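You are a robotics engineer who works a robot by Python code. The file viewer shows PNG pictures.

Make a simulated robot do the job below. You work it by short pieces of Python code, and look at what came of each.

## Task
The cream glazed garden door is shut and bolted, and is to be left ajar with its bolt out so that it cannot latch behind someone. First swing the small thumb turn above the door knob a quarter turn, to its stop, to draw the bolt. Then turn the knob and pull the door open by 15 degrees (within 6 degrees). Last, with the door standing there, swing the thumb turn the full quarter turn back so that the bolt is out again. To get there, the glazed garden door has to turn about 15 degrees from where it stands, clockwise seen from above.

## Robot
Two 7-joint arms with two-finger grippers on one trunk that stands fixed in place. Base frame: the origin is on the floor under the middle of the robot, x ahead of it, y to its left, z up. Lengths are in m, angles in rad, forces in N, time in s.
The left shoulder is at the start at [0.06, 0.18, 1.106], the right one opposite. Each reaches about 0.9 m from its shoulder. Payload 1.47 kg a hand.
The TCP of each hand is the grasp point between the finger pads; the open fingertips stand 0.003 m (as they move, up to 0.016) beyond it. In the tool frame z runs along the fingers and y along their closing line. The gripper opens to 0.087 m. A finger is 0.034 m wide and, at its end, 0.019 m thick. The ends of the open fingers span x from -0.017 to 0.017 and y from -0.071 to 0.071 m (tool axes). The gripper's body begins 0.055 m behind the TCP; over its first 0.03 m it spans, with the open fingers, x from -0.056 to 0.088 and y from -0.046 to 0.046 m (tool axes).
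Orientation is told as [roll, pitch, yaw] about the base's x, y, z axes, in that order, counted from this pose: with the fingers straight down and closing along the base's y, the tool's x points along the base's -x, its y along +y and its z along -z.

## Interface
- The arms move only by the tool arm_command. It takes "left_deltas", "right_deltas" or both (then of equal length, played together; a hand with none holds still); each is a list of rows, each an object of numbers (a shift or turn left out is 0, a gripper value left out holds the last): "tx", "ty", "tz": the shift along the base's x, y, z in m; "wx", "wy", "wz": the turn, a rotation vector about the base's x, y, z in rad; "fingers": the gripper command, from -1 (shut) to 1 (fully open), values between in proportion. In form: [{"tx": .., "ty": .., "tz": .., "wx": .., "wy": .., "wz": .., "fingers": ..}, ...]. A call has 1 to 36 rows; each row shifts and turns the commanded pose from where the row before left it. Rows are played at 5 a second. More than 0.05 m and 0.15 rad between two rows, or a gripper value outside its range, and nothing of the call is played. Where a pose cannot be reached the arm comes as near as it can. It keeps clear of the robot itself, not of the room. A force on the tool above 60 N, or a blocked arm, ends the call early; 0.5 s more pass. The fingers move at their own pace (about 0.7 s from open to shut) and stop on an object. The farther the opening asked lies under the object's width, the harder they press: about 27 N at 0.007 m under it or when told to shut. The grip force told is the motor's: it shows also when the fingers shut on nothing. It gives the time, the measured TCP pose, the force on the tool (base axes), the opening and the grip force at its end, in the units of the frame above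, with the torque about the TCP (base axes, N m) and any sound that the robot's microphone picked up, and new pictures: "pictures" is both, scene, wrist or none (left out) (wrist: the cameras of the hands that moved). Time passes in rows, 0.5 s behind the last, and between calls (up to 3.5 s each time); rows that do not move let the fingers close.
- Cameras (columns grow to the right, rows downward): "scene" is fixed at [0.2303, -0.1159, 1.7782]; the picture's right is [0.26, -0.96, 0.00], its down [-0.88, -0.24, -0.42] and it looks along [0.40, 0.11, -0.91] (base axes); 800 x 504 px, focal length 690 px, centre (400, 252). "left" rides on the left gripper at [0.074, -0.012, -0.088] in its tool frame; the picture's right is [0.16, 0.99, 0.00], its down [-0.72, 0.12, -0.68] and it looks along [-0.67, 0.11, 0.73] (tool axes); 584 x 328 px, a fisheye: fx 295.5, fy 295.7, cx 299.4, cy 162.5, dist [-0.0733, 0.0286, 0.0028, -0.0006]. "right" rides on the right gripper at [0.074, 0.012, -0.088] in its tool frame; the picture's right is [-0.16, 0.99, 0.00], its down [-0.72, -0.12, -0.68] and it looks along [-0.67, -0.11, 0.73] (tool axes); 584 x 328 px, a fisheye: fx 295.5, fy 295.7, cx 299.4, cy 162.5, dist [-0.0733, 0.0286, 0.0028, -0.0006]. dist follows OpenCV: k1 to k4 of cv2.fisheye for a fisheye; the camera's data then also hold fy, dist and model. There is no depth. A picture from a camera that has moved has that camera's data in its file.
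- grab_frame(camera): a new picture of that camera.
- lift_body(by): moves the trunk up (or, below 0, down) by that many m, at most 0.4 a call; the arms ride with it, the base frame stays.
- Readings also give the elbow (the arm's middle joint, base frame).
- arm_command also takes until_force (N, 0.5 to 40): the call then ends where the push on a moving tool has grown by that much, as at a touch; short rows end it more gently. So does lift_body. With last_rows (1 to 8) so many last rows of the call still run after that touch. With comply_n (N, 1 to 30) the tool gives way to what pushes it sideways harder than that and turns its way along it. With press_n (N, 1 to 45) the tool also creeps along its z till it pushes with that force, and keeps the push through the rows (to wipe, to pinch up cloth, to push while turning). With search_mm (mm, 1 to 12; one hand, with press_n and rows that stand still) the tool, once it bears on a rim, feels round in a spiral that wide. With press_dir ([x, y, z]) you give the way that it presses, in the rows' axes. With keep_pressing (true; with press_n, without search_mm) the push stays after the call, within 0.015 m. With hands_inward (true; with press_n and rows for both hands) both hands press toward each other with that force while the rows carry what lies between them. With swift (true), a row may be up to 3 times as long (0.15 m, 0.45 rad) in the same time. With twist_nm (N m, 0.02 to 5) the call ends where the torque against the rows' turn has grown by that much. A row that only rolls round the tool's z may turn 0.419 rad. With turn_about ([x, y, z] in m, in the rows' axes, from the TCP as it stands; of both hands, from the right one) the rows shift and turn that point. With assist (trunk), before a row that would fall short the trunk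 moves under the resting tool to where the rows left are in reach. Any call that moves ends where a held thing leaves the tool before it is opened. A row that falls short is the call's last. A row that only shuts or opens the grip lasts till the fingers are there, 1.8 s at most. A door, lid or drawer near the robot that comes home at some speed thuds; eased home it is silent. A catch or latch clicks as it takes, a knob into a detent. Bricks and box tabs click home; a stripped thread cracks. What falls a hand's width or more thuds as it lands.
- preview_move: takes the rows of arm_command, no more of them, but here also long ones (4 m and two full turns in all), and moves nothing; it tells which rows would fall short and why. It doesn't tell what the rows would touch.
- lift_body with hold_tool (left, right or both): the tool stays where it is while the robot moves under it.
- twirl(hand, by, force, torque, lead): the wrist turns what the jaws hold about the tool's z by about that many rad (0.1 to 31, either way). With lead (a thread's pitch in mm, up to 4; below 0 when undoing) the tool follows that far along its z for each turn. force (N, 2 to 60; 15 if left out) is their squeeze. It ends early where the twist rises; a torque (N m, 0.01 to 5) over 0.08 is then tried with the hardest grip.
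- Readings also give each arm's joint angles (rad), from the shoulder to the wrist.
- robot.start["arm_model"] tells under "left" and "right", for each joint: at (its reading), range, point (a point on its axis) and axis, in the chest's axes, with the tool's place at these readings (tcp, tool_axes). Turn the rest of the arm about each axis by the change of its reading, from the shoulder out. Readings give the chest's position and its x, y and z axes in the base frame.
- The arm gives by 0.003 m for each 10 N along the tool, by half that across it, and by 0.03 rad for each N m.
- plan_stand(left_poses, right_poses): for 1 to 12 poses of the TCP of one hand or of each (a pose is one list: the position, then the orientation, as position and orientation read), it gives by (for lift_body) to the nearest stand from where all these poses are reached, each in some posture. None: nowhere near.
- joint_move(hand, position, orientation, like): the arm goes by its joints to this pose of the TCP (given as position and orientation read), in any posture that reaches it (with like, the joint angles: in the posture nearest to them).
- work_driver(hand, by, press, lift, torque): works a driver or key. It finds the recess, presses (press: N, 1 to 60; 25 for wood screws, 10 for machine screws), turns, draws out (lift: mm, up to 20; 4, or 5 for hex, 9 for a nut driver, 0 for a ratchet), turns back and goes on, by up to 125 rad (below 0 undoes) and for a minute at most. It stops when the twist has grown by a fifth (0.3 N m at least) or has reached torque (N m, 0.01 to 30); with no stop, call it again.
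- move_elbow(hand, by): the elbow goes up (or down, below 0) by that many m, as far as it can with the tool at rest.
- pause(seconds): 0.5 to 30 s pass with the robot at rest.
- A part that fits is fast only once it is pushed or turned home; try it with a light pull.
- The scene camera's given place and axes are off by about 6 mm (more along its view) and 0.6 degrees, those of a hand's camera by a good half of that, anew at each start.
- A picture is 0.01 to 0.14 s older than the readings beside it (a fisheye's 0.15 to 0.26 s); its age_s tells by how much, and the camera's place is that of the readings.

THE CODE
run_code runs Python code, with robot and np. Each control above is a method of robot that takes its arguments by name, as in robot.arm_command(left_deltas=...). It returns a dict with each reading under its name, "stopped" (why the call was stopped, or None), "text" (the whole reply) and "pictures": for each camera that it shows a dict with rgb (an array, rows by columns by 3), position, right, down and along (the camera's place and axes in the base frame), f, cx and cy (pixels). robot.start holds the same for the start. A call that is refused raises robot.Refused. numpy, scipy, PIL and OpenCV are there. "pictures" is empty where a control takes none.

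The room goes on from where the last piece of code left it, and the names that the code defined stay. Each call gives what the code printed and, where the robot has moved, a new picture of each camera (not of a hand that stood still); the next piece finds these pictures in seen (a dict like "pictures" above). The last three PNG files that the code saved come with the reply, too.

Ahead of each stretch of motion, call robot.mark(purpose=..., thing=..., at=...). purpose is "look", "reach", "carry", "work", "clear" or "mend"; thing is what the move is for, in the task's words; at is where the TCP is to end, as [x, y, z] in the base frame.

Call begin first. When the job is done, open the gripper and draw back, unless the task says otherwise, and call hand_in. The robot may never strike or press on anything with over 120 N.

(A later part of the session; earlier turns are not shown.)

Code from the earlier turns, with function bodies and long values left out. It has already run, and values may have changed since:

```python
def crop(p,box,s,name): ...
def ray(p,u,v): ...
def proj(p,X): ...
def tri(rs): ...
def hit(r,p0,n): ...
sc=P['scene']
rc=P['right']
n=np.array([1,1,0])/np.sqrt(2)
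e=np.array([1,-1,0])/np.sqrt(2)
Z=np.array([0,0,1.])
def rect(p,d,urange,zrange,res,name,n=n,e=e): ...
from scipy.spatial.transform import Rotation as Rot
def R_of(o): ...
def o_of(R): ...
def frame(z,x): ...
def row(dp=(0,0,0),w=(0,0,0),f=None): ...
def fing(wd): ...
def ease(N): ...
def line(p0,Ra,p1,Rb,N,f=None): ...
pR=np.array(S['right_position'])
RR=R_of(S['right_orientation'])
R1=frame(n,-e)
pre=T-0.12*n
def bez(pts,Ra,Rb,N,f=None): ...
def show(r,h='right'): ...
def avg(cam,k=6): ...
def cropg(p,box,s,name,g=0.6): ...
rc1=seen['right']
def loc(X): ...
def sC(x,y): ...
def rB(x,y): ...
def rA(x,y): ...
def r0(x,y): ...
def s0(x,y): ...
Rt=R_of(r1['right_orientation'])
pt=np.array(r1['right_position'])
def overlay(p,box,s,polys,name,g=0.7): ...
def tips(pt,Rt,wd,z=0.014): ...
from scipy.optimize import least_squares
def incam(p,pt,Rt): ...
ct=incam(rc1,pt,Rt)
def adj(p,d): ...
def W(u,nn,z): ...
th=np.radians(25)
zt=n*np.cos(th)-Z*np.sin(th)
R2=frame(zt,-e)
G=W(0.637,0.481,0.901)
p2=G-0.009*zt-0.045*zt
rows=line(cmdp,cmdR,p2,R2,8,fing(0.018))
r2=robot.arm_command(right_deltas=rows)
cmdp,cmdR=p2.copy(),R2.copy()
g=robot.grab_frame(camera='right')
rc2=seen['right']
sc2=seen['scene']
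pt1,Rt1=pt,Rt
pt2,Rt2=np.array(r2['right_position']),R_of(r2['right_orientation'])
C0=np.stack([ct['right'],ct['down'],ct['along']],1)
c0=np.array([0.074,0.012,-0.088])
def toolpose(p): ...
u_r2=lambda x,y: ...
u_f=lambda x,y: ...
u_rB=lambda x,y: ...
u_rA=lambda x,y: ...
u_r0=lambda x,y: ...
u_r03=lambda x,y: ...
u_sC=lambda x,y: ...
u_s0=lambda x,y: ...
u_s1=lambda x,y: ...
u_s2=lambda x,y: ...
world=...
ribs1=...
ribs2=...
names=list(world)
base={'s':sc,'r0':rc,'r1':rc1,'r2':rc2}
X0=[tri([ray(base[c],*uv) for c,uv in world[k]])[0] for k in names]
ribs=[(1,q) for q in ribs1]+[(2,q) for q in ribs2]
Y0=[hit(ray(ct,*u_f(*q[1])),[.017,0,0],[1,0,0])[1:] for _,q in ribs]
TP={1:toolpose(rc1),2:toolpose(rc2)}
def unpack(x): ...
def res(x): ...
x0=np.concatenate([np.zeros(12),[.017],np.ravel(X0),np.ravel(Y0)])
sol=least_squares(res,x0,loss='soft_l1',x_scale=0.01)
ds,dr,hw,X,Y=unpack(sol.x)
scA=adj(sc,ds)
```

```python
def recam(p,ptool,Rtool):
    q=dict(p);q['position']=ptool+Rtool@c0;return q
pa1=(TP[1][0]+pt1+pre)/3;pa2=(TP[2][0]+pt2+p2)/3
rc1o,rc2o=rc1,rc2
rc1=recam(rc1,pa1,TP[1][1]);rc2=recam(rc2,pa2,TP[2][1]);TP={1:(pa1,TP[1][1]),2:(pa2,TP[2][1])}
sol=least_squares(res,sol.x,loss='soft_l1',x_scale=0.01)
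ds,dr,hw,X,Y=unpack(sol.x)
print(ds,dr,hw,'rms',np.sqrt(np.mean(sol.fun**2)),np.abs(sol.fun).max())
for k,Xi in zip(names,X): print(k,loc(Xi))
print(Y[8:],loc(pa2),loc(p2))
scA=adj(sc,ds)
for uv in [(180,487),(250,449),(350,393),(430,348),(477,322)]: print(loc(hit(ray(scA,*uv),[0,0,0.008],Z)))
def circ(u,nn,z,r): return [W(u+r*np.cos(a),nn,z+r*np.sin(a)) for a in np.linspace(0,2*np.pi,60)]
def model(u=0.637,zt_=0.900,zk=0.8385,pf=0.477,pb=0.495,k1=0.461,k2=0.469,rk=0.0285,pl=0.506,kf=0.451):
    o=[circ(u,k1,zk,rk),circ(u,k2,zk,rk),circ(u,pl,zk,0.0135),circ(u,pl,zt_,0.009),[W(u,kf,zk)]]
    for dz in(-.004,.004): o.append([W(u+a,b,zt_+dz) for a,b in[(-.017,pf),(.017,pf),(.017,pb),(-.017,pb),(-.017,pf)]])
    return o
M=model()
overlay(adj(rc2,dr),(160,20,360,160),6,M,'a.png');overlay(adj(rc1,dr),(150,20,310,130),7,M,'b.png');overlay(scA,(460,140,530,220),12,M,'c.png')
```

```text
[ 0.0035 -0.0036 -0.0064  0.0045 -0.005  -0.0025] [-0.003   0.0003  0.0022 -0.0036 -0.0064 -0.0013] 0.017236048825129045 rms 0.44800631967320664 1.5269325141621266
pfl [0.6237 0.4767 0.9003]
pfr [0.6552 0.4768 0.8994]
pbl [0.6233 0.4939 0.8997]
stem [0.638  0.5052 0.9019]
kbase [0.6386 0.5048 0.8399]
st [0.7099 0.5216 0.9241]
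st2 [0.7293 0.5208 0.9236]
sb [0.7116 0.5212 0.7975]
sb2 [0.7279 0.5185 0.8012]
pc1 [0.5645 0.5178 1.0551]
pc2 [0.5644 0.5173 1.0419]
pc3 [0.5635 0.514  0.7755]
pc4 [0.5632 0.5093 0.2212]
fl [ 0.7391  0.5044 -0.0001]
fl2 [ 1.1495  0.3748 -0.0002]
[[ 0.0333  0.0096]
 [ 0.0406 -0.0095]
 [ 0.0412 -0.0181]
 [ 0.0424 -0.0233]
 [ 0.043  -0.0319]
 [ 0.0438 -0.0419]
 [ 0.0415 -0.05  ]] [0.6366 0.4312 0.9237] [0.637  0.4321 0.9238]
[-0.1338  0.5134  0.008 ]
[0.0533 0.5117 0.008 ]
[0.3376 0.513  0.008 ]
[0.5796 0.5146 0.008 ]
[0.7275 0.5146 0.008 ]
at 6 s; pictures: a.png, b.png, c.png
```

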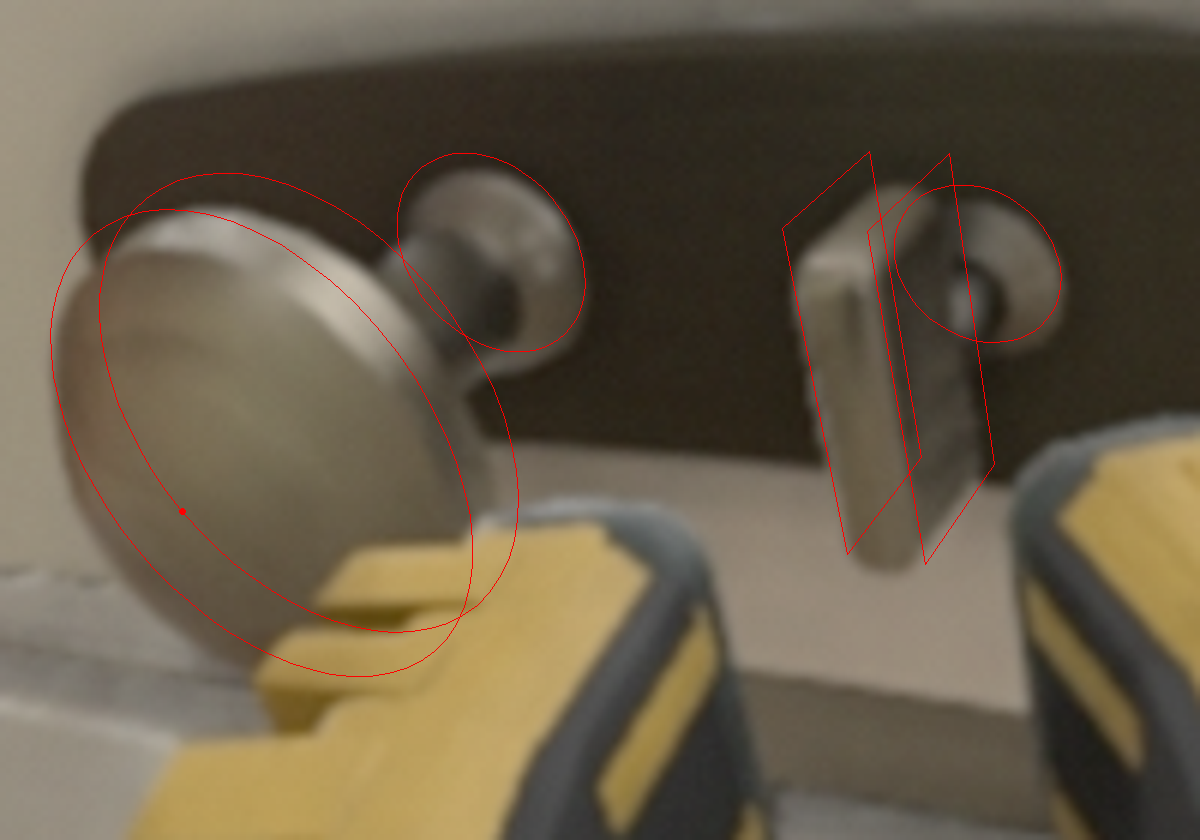

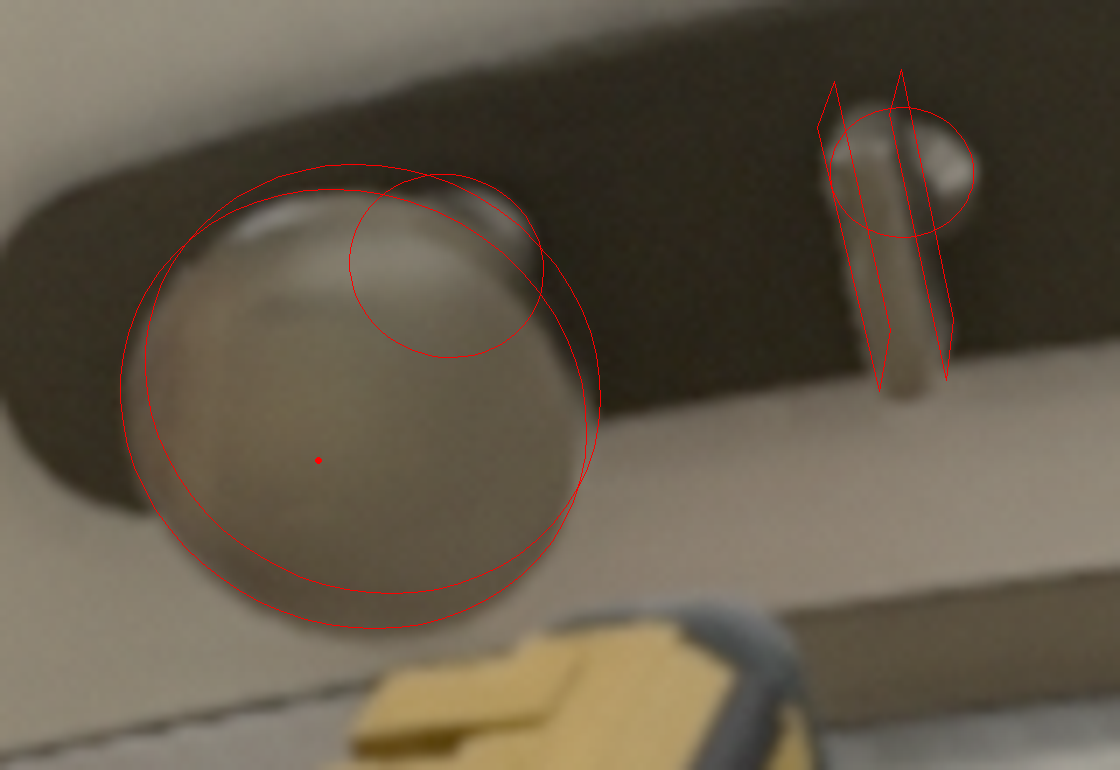

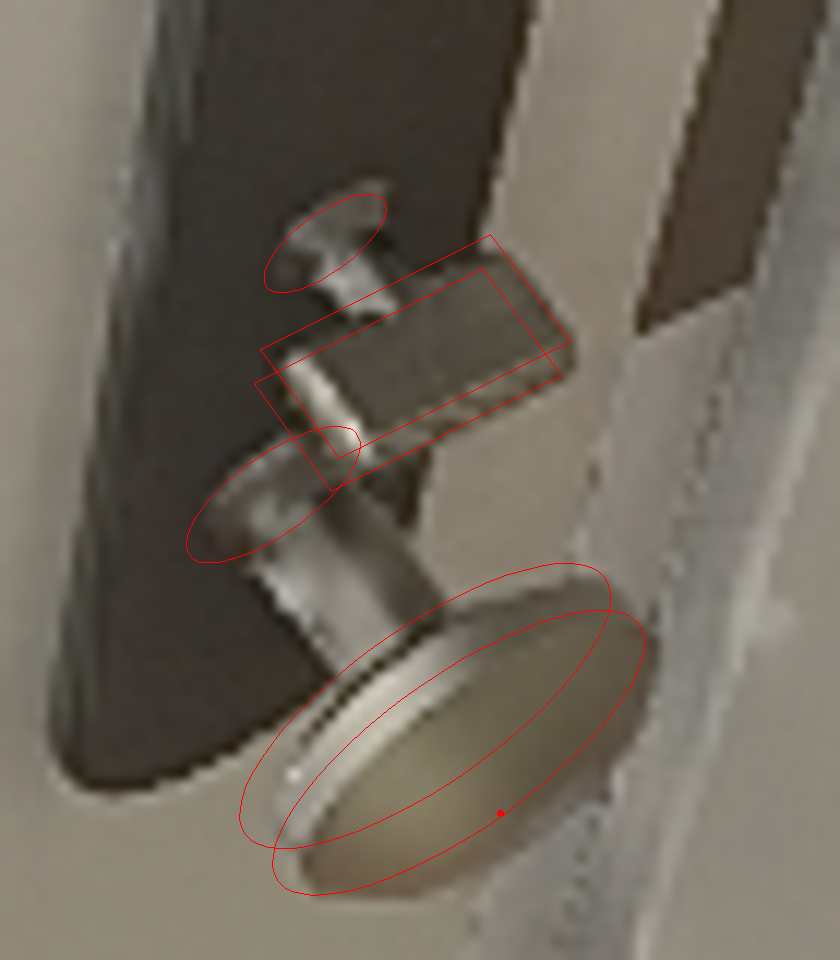

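```python
U0,ZT,ZK,PF=0.639,0.9003,0.838,0.477
def finger_pts(wd):
    prof=np.array([(0.010,0.016),(0.024,0.016),(0.0333,0.0096),(0.0345,0.004),(0.0406,-0.0095),(0.0412,-0.018),(0.043,-0.032),(0.044,-0.042),(0.044,-0.055)])
    q=np.concatenate([np.linspace(a,b,8) for a,b in zip(prof[:-1],prof[1:])])
    q[:,0]+=(wd-0.02)/2*(q[:,1]+0.06)/0.066
    return np.array([(x,s*y,z) for y,z in q for x in np.linspace(-.017,.017,11) for s in(-1,1)])
kprof=np.concatenate([np.linspace(a,b,15) for a,b in [((0,.449),(.016,.452)),((.016,.452),(.0275,.4585)),((.0275,.4585),(.0275,.467)),((.0275,.467),(.01,.475)),((.01,.475),(.01,.505))]])
def clear(p,R,wd):
    Xw=p+finger_pts(wd)@R.T
    rr=np.hypot(Xw@e-U0,Xw[:,2]-ZK);nn=Xw@n
    return np.min(np.hypot(rr[:,None]-kprof[:,0],nn[:,None]-kprof[:,1]))
for deg in(15,20,25,30):
  for dep,tz in((0.004,0.011),(0.005,0.010),(0.006,0.009),(0.007,0.008)):
    t=np.radians(deg);z_=n*np.cos(t)-Z*np.sin(t);R=frame(z_,-e);p=W(U0,PF+dep,ZT)-tz*z_
    print(deg,dep,tz,'entry',round(1000*min(clear(p-s*z_,R,0.02) for s in np.linspace(0,.04,9)),1),[round(1000*clear(p,Rot.from_rotvec(-z_*np.radians(a)).as_matrix()@R,0.008+2*dep*np.sin(t)*np.cos(np.radians(a))),1) for a in range(0,91,15)])
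```

```text
15 0.004 0.011 entry 2.3 [np.float64(6.0), np.float64(4.1), np.float64(2.7), np.float64(5.9), np.float64(11.7), np.float64(19.1), np.float64(22.4)]
15 0.005 0.01 entry 1.7 [np.float64(5.1), np.float64(3.3), np.float64(1.9), np.float64(5.8), np.float64(11.9), np.float64(19.6), np.float64(23.6)]
15 0.006 0.009 entry 1.1 [np.float64(4.2), np.float64(2.5), np.float64(1.3), np.float64(5.5), np.float64(12.0), np.float64(20.0), np.float64(24.8)]
15 0.007 0.008 entry 0.5 [np.float64(3.4), np.float64(1.5), np.float64(0.6), np.float64(5.2), np.float64(12.2), np.float64(20.4), np.float64(26.1)]
20 0.004 0.011 entry 4.1 [np.float64(8.2), np.float64(6.3), np.float64(4.5), np.float64(6.5), np.float64(12.0), np.float64(18.6), np.float64(21.5)]
20 0.005 0.01 entry 4.0 [np.float64(7.3), np.float64(5.4), np.float64(3.9), np.float64(6.4), np.float64(12.2), np.float64(19.3), np.float64(22.5)]
20 0.006 0.009 entry 3.5 [np.float64(6.5), np.float64(4.5), np.float64(3.3), np.float64(6.4), np.float64(12.4), np.float64(20.0), np.float64(23.5)]
20 0.007 0.008 entry 3.0 [np.float64(5.7), np.float64(3.7), np.float64(2.7), np.float64(6.3), np.float64(12.7), np.float64(20.5), np.float64(24.7)]
25 0.004 0.011 entry 5.2 [np.float64(9.3), np.float64(7.5), np.float64(5.3), np.float64(7.3), np.float64(12.5), np.float64(18.2), np.float64(20.8)]
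25 0.005 0.01 entry 4.8 [np.float64(8.8), np.float64(6.7), np.float64(4.6), np.float64(6.8), np.float64(12.4), np.float64(18.8), np.float64(21.5)]
25 0.006 0.009 entry 4.8 [np.float64(8.3), np.float64(6.2), np.float64(4.2), np.float64(6.8), np.float64(12.6), np.float64(19.4), np.float64(22.4)]
25 0.007 0.008 entry 4.8 [np.float64(7.7), np.float64(5.7), np.float64(3.9), np.float64(6.8), np.float64(12.9), np.float64(20.1), np.float64(23.5)]
30 0.004 0.011 entry 6.7 [np.float64(10.3), np.float64(8.5), np.float64(6.5), np.float64(8.6), np.float64(13.1), np.float64(17.8), np.float64(20.2)]
30 0.005 0.01 entry 6.2 [np.float64(9.4), np.float64(7.6), np.float64(5.7), np.float64(7.9), np.float64(12.9), np.float64(18.3), np.float64(20.8)]
30 0.006 0.009 entry 5.7 [np.float64(8.5), np.float64(6.7), np.float64(4.9), np.float64(7.3), np.float64(12.9), np.float64(18.9), np.float64(21.5)]
30 0.007 0.008 entry 5.4 [np.float64(8.0), np.float64(5.9), np.float64(4.2), np.float64(6.9), np.float64(12.9), np.float64(19.5), np.float64(22.4)]
at 6 s; pictures: none, as the robot has not moved
```

```python
th=np.radians(20)
zt=n*np.cos(th)-Z*np.sin(th)
R3=frame(zt,-e)
G=W(U0,PF+0.006,ZT)
p3=G-0.009*zt
robot.mark(purpose='reach',thing='thumb turn',at=p3.tolist())
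r3=robot.arm_command(right_deltas=bez([cmdp,p3-0.025*zt,p3],cmdR,R3,8),until_force=6)
show(r3);print(p3)
cmdp,cmdR=p3.copy(),R3.copy()
if not r3['stopped']:
    r3=robot.arm_command(right_deltas=[row(f=fing(0.007)),row(),row(),row()])
    show(r3)
```

```text
stopped: None
  time 8.5
  right_position [0.7876, -0.1175, 0.9042]
  right_orientation [1.223, 0.002, -0.785]
  right_force [0.5, 0.2, 0.9]
  right_wrist_torque [-0.03, 0.0, -0.04]
  right_gripper_width 0.02
  right_grasp_force 5.3
  right_joint angles [0.468, 1.241, 0.539, 1.204, 1.061, 0.377, -0.737]
  right_elbow [0.3836, -0.3436, 1.1388]
  right joints allow a turn about the tool's z of [3.84, -3.84]
  chest position [0.0307, 0.0008, 1.1048]
[ 0.7874 -0.1163  0.9034]
stopped: None
  time 10.1
  right_position [0.7878, -0.1178, 0.9022]
  right_orientation [1.221, 0.002, -0.785]
  right_force [-0.7, -1.1, -5.6]
  right_mean force [-0.51, -0.46, -0.18]
  right_wrist_torque [-0.04, 0.05, 0.0]
  right_gripper_width 0.0091
  right_grasp_force 7.7
  right_joint angles [0.468, 1.241, 0.539, 1.206, 1.061, 0.374, -0.737]
  right_elbow [0.3836, -0.3436, 1.1388]
  right joints allow a turn about the tool's z of [3.84, -3.84]
  chest position [0.0309, 0.0007, 1.1048]
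at 10 s; pictures: scene, right
```

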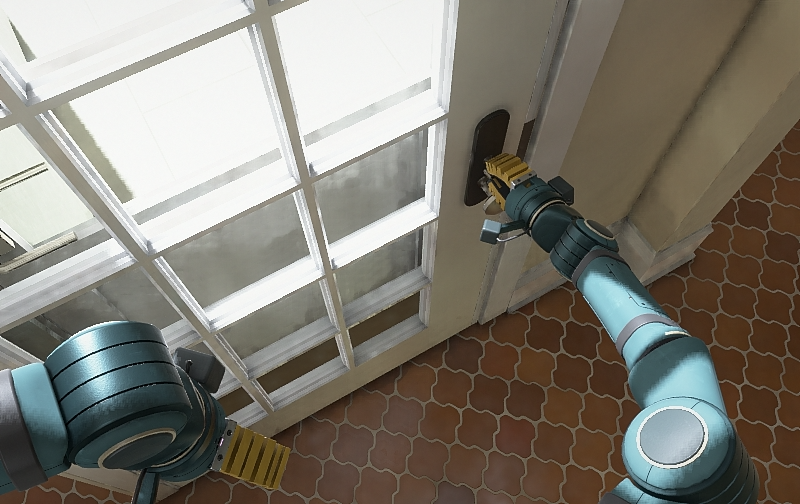

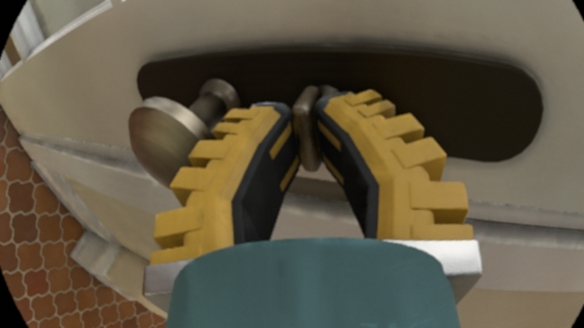

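```python
rc3=seen['right']
cropg(rc3,(220,60,400,200),7,'a.png')
steps=[0.02,0.03,0.04,0.05,0.06,0.08]+[0.11]*10+[0.07,0.05,0.04,0.03]
print(sum(steps))
robot.mark(purpose='work',thing='thumb turn',at=p3.tolist())
r4=robot.arm_command(right_deltas=[row(f=fing(0.002)),row()]+[row(w=-zt*s) for s in steps],twist_nm=0.45)
show(r4)
def roll_of(r,Rref):
    return np.degrees(Rot.from_matrix(Rref.T@R_of(r['right_orientation'])).as_rotvec())
print(roll_of(r4,R3),np.array(r4['right_wrist_torque'])@n)
```

```text
1.57
stopped: stopped in row 7 (right hand): the torque grew by the amount asked; the commanded pose is now the measured one
  time 12.9
  right_position [0.7863, -0.1178, 0.9031]
  right_orientation [1.226, -0.098, -0.741]
  right_force [-1.0, -1.9, -0.4]
  right_wrist_torque [0.33, 0.19, -0.06]
  right_gripper_width 0.0057
  right_grasp_force 21.9
  right_joint angles [0.483, 1.248, 0.562, 1.208, 1.026, 0.374, -0.834]
  right_elbow [0.3853, -0.3478, 1.1365]
  right joints allow a turn about the tool's z of [4.014, -3.665]
  chest position [0.0306, 0.0007, 1.1049]
  stopped in row 7 (right hand) the torque grew by the amount asked; the commanded pose is now the measured one
[-0.369   0.4815 -6.1438] 0.3676955262170047
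at 13 s; pictures: scene, right, a.png
```

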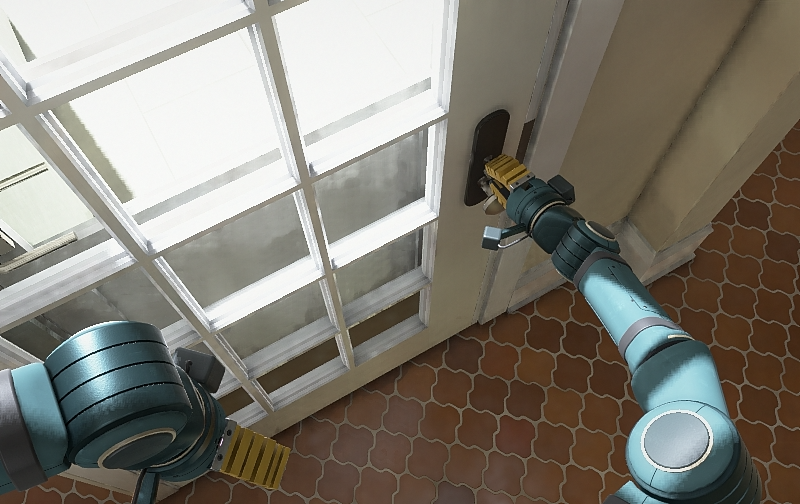

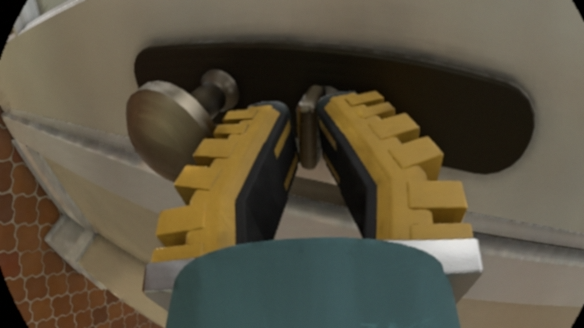

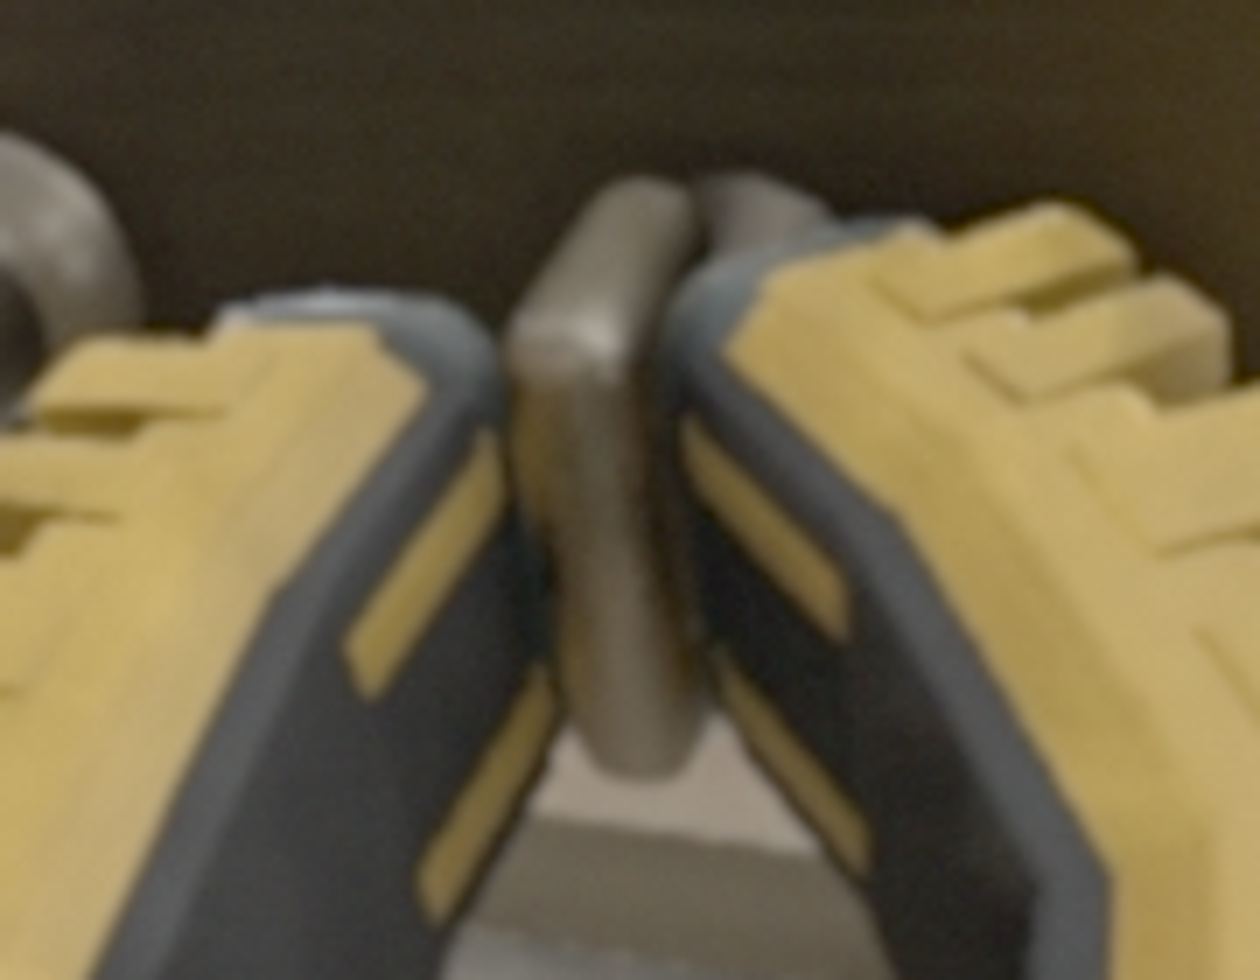

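```python
rc4=seen['right']
def paddle(ang,Wf=W):
    o=[];c,s=np.cos(ang),np.sin(ang)   # ang>0: clockwise as the robot sees it
    for dz in(-.004,.004): o.append([Wf(U0+a*c+dz*s,b,ZT-a*s+dz*c) for a,b in[(-.016,PF),(.016,PF),(.016,.495),(-.016,.495),(-.016,PF)]])
    return o
overlay(adj(rc4,dr),(220,60,400,200),6,paddle(0),'a.png')
overlay(adj(rc3,dr),(220,60,400,200),6,paddle(0),'b.png')
```

```text
at 13 s; pictures: a.png, b.png
```

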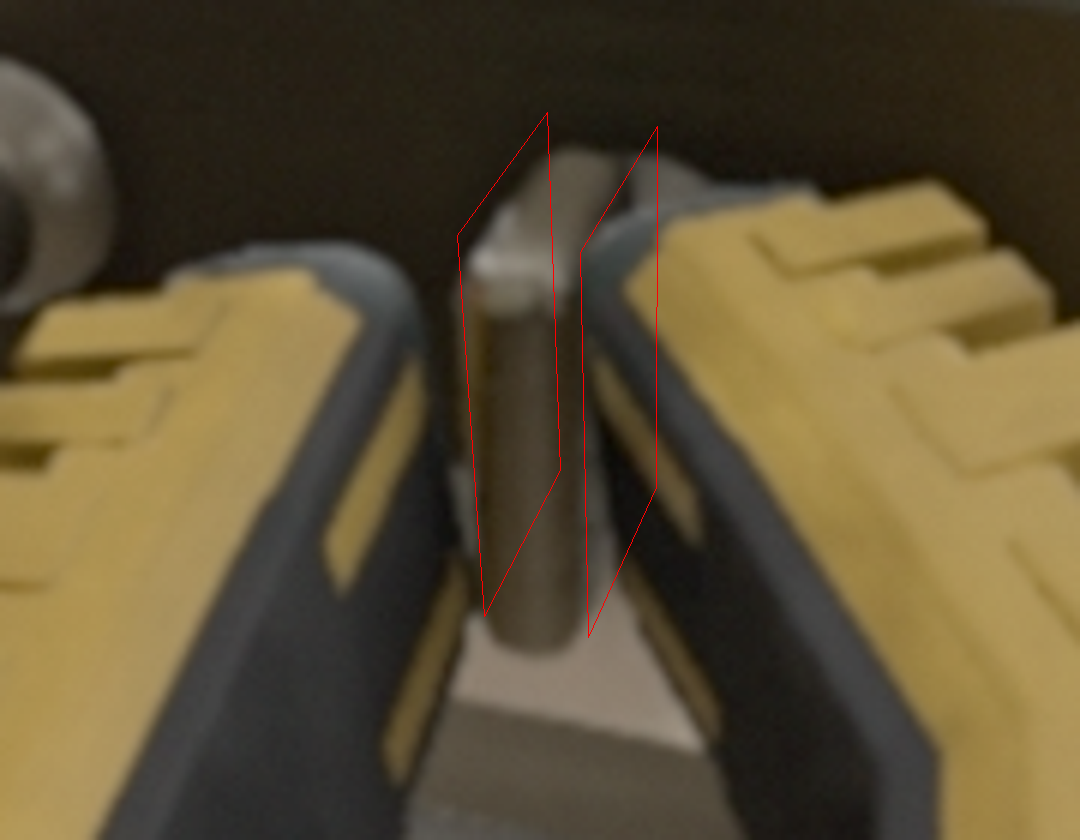

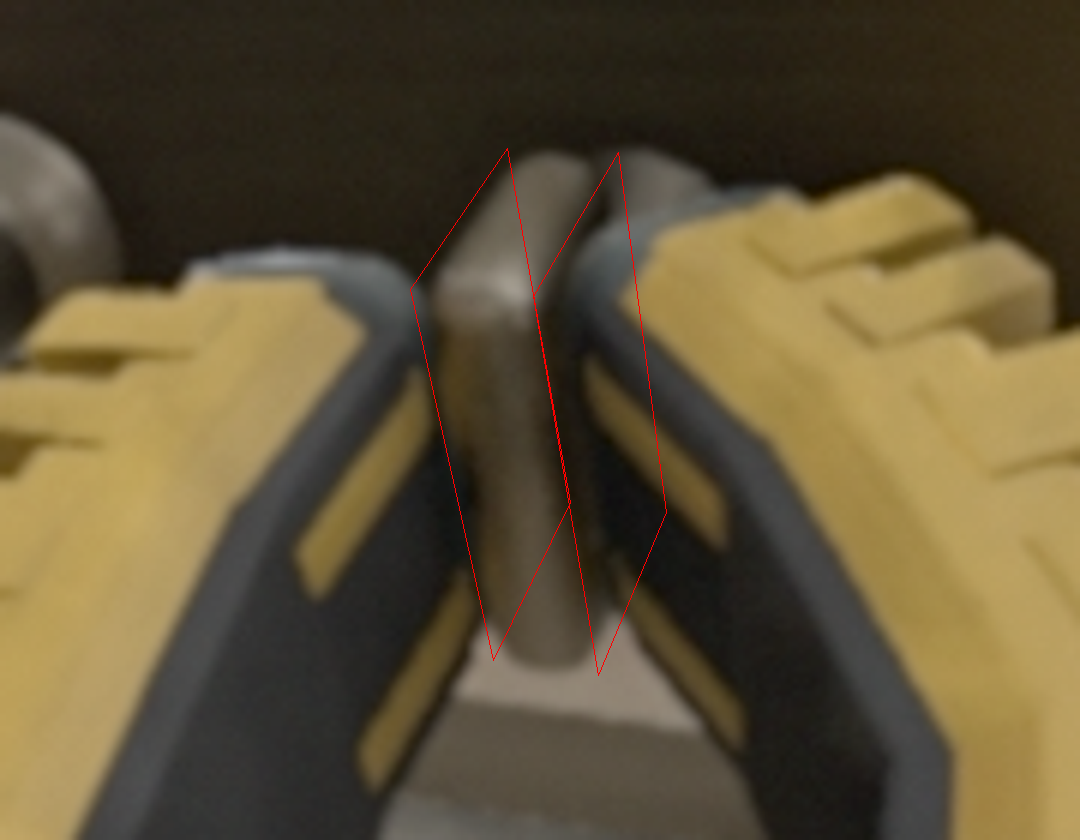

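```python
steps=[0.05,0.057,0.04,0.04,0.05,0.06,0.08]+[0.11]*10+[0.08,0.05,0.04,0.03,0.03,0.02]
print(np.degrees(sum(steps))-6.1)
robot.mark(purpose='work',thing='thumb turn',at=p3.tolist())
r5=robot.arm_command(right_deltas=[row(w=zt*s) for s in steps],twist_nm=0.8)
show(r5)
print(roll_of(r5,R3),np.array(r5['right_wrist_torque'])@n)
```

```text
92.84981121909318
stopped: None
  time 17.7
  right_position [0.7857, -0.1193, 0.9031]
  right_orientation [-0.084, 1.225, -2.451]
  right_force [-3.3, -2.8, 1.3]
  right_wrist_torque [-0.17, -0.24, 0.1]
  right_gripper_width 0.005
  right_grasp_force 19.6
  right_joint angles [0.372, 1.19, 0.344, 1.222, 1.339, 0.48, 0.73]
  right_elbow [0.3917, -0.3236, 1.1629]
  right joints allow a turn about the tool's z of [2.269, -5.411]
  chest position [0.0301, 0.0008, 1.1049]
[-0.4414 -0.024  91.839 ] -0.28991378028648446
at 18 s; pictures: scene, right
```

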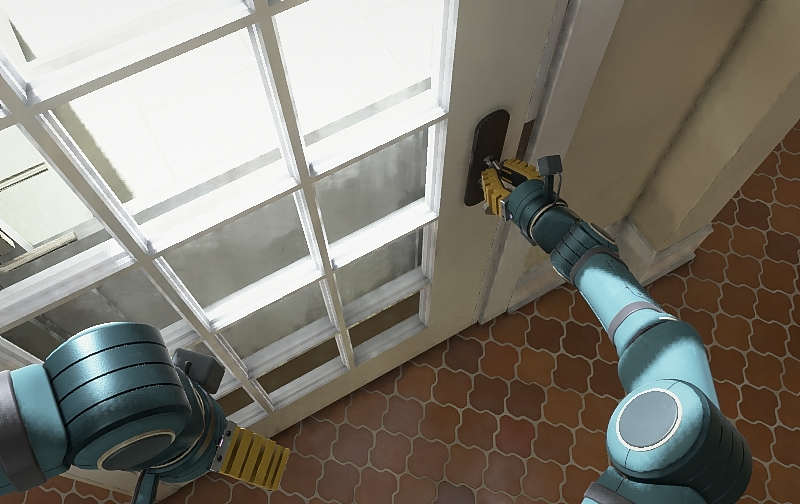

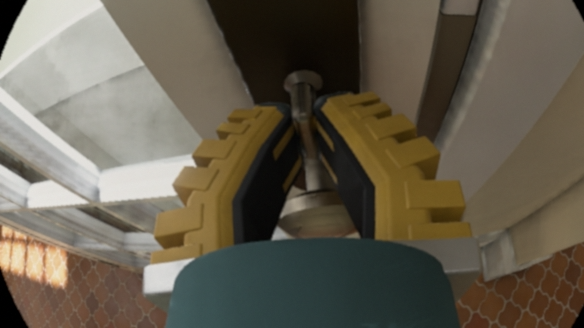

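```python
rc5=seen['right']
overlay(adj(rc5,dr),(230,55,390,245),6,paddle(np.pi/2)+[circ(U0,0.506,ZT,0.009),circ(U0,0.4595,ZK,0.0275),circ(U0,0.466,ZK,0.0275)],'a.png')
cropg(rc5,(260,60,350,200),8,'b.png')
print(r5['text'])
```

```text
time: 17.7
left_position: [0.28, 0.069, 1.1865]
left_orientation: [0.001, 0.001, -0.001]
left_force: [1.0, 0.6, -0.1]
left_wrist_torque: [0.0, 0.02, 0.01]
left_gripper_width: 0.0868
left_grasp_force: 0.0
left_joint angles: [-0.499, -0.129, 0.213, 2.258, -0.25, 1.251, 0.815]
left_elbow: [0.0467, 0.3043, 1.4497]
right_position: [0.7857, -0.1193, 0.9031]
right_orientation: [-0.084, 1.225, -2.451]
right_force: [-3.3, -2.8, 1.3]
right_wrist_torque: [-0.17, -0.24, 0.1]
right_gripper_width: 0.005
right_grasp_force: 19.6
right_joint angles: [0.372, 1.19, 0.344, 1.222, 1.339, 0.48, 0.73]
right_elbow: [0.3917, -0.3236, 1.1629]
right joints allow a turn about the tool's z of: [2.269, -5.411]
trunk travel left (down, up): [-0.105, 0.125]
chest position: [0.0301, 0.0008, 1.1049]
chest axes: [[1.0, 0.0, 0.0004], [0.0, 1.0, 0.0001], [-0.0004, -0.0001, 1.0]]
at 18 s; pictures: a.png, b.png
```

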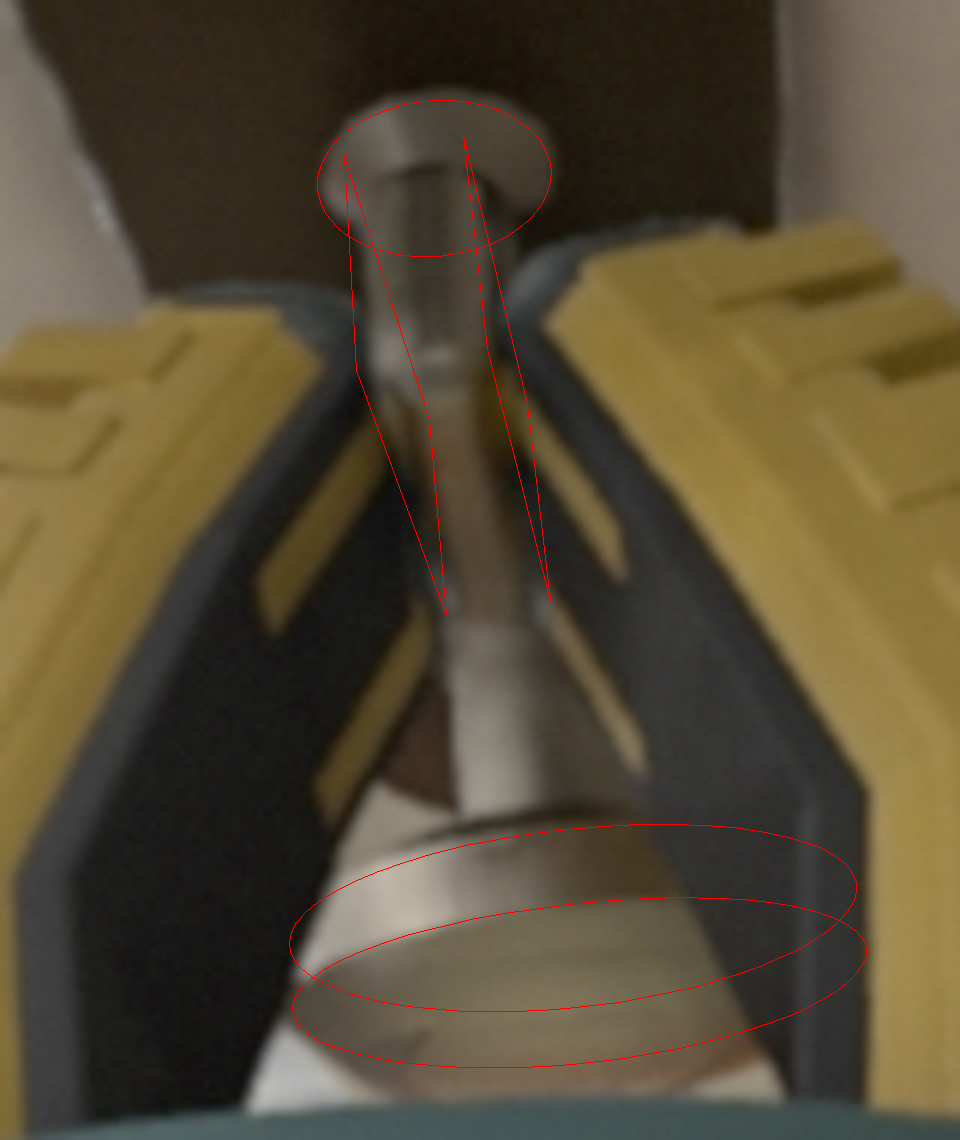

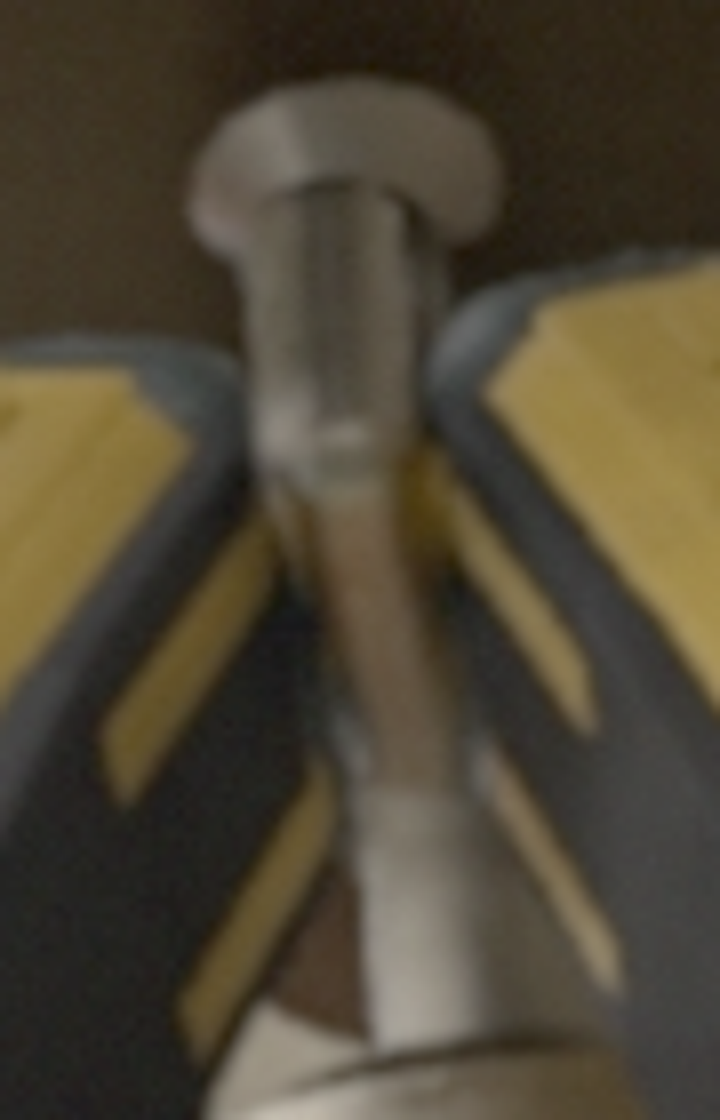

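```python
r6=robot.arm_command(right_deltas=[row(w=zt*0.015)]*4,twist_nm=0.2)
show(r6)
print(roll_of(r6,R3),np.array(r6['right_wrist_torque'])@n)
rc6=robot.grab_frame(camera='right')['pictures']['right']
overlay(adj(rc6,dr),(230,55,390,245),6,paddle(np.pi/2)+[circ(U0,0.506,ZT,0.009)],'a.png')
print(loc(np.array(r4['right_position'])),loc(np.array(r5['right_position'])),loc(np.array(r6['right_position'])),[loc(toolpose(q)[0]) for q in(rc4,rc5,rc6)],loc(p3))
```

```text
stopped: None
  time 18.6
  right_position [0.7857, -0.1192, 0.9032]
  right_orientation [-0.228, 1.216, -2.606]
  right_force [-4.7, -3.8, -0.2]
  right_wrist_torque [-0.22, -0.23, 0.1]
  right_gripper_width 0.0063
  right_grasp_force 20.6
  right_joint angles [0.37, 1.19, 0.34, 1.223, 1.347, 0.478, 0.778]
  right_elbow [0.3911, -0.323, 1.1653]
  right joints allow a turn about the tool's z of [2.094, -5.411]
  chest position [0.0301, 0.0006, 1.1049]
[-0.4899 -0.1145 94.9271] -0.31819805153394637
[0.6393 0.4727 0.9031] [0.6399 0.4712 0.9031] [0.6399 0.4713 0.9032] [array([0.6406, 0.4704, 0.9027]), array([0.6394, 0.4701, 0.903 ]), array([0.6376, 0.4711, 0.9037])] [0.639  0.4745 0.9034]
at 19 s; pictures: scene, right, a.png
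```

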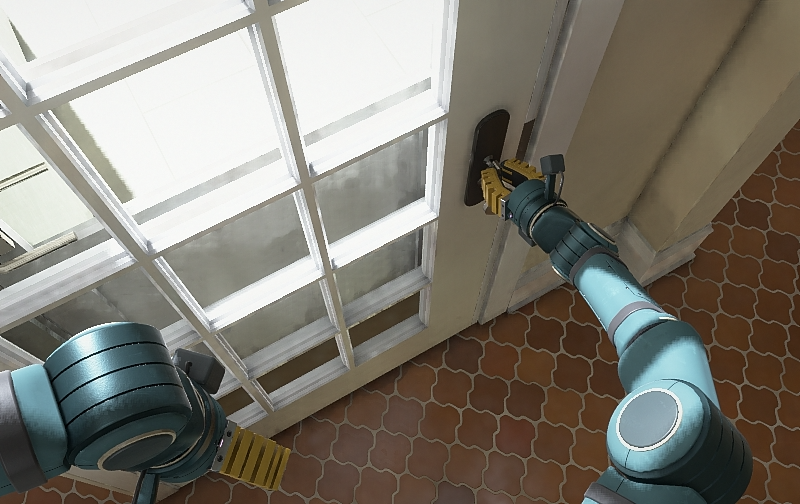

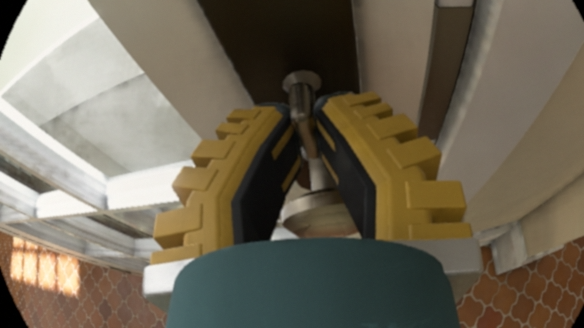

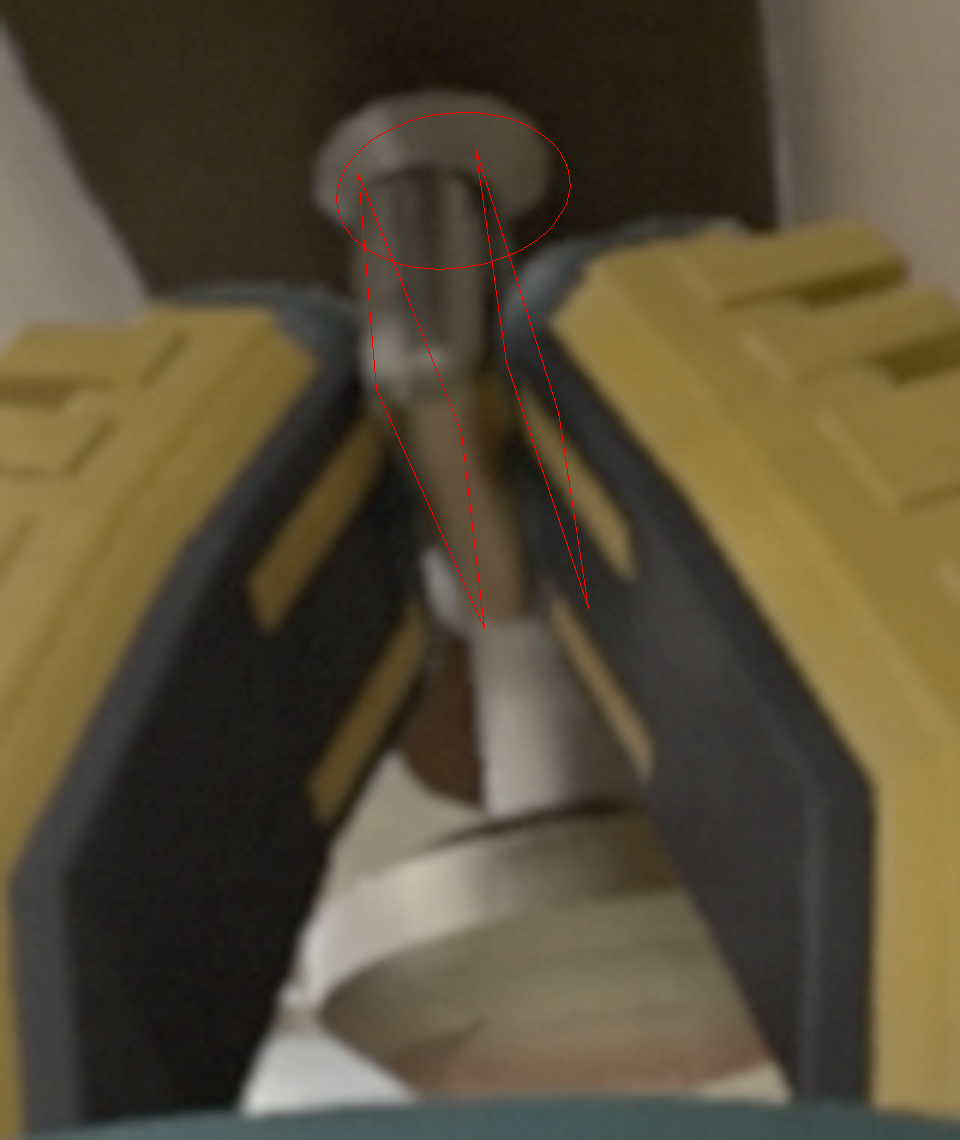

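```python
cmdp=W(0.6396,0.4728,0.9031)
cmdR=Rot.from_rotvec(zt*0.012).as_matrix()@R_of(r6['right_orientation'])
RK=frame(n,Z); pK=W(U0,0.466,ZK)
robot.mark(purpose='reach',thing='door knob',at=pK.tolist())
rows=[row(f=fing(0.078))]+bez([cmdp,W(U0,0.460,0.885),pK],cmdR,RK,8)
print(robot.preview_move(right_deltas=rows)['text'])
r7=robot.arm_command(right_deltas=rows)
show(r7);print(loc(np.array(r7['right_position'])),roll_of(r7,RK))
cmdp,cmdR=pK.copy(),RK.copy()
```

```text
every row is in reach
stopped: None
  time 23.1
  right_position [0.7805, -0.122, 0.8361]
  right_orientation [-1.199, 1.568, 2.731]
  right_force [-0.1, 0.3, 0.3]
  right_wrist_torque [-0.02, 0.01, -0.03]
  right_gripper_width 0.0786
  right_grasp_force 1.6
  right_joint angles [0.513, 1.503, 0.49, 1.007, 1.388, 0.784, 0.426]
  right_elbow [0.3848, -0.3289, 1.044]
  right joints allow a turn about the tool's z of [2.443, -4.363]
  chest position [0.0306, 0.0009, 1.1048]
[0.6382 0.4656 0.8361] [ 0.1724 -0.0584  0.1492]
at 23 s; pictures: scene, right
```

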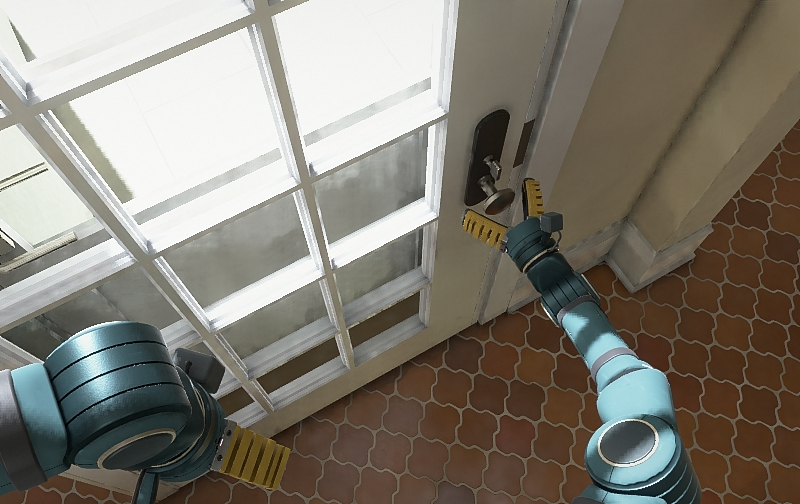

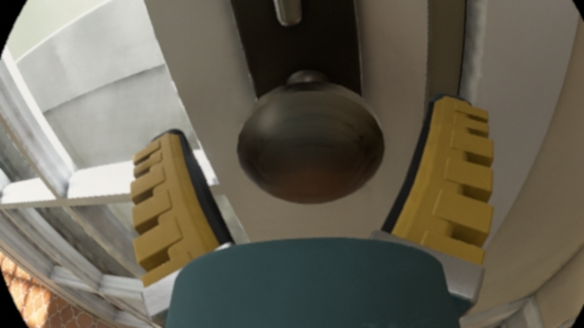

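```python
rc7=seen['right'];sc7=seen['scene']
print(loc(toolpose(rc7)[0]))
c7=adj(recam(rc7,(toolpose(rc7)[0]+np.array(r7['right_position'])+pK)/3,toolpose(rc7)[1]),dr)
overlay(c7,(130,0,490,260),4,paddle(np.pi/2)+[circ(U0,0.4595,ZK,0.0275),circ(U0,0.4665,ZK,0.0275),[pK]],'a.png')
rect(scA if False else adj(sc,ds),0.515,(-0.25,0.05),(0,0.7),0.0007,'b.png')
cropg(sc7,(450,140,570,270),8,'c.png')
H=W(-0.135,0.508,0)
def doorR(a): return Rot.from_rotvec(-Z*a).as_matrix()
def onDoor(p,a): return H+doorR(a)@(p-H)
def arc(p,a0,a1,N):
    s=a0+(a1-a0)*ease(N)
    return [row(onDoor(p,b)-onDoor(p,a),-Z*(b-a)) for a,b in zip(s[:-1],s[1:])]
for sg in(1,-1):
    print(sg,robot.preview_move(right_deltas=[row(w=n*sg*0.15)]*7+arc(pK,0,np.radians(15),15))['text'])
print(onDoor(pK,np.radians(15)))
```

```text
[0.638  0.4653 0.8372]
1 every row is in reach
-1 every row is in reach
[ 0.6144 -0.2366  0.838 ]
at 23 s; pictures: scene, a.png, b.png, c.png
```

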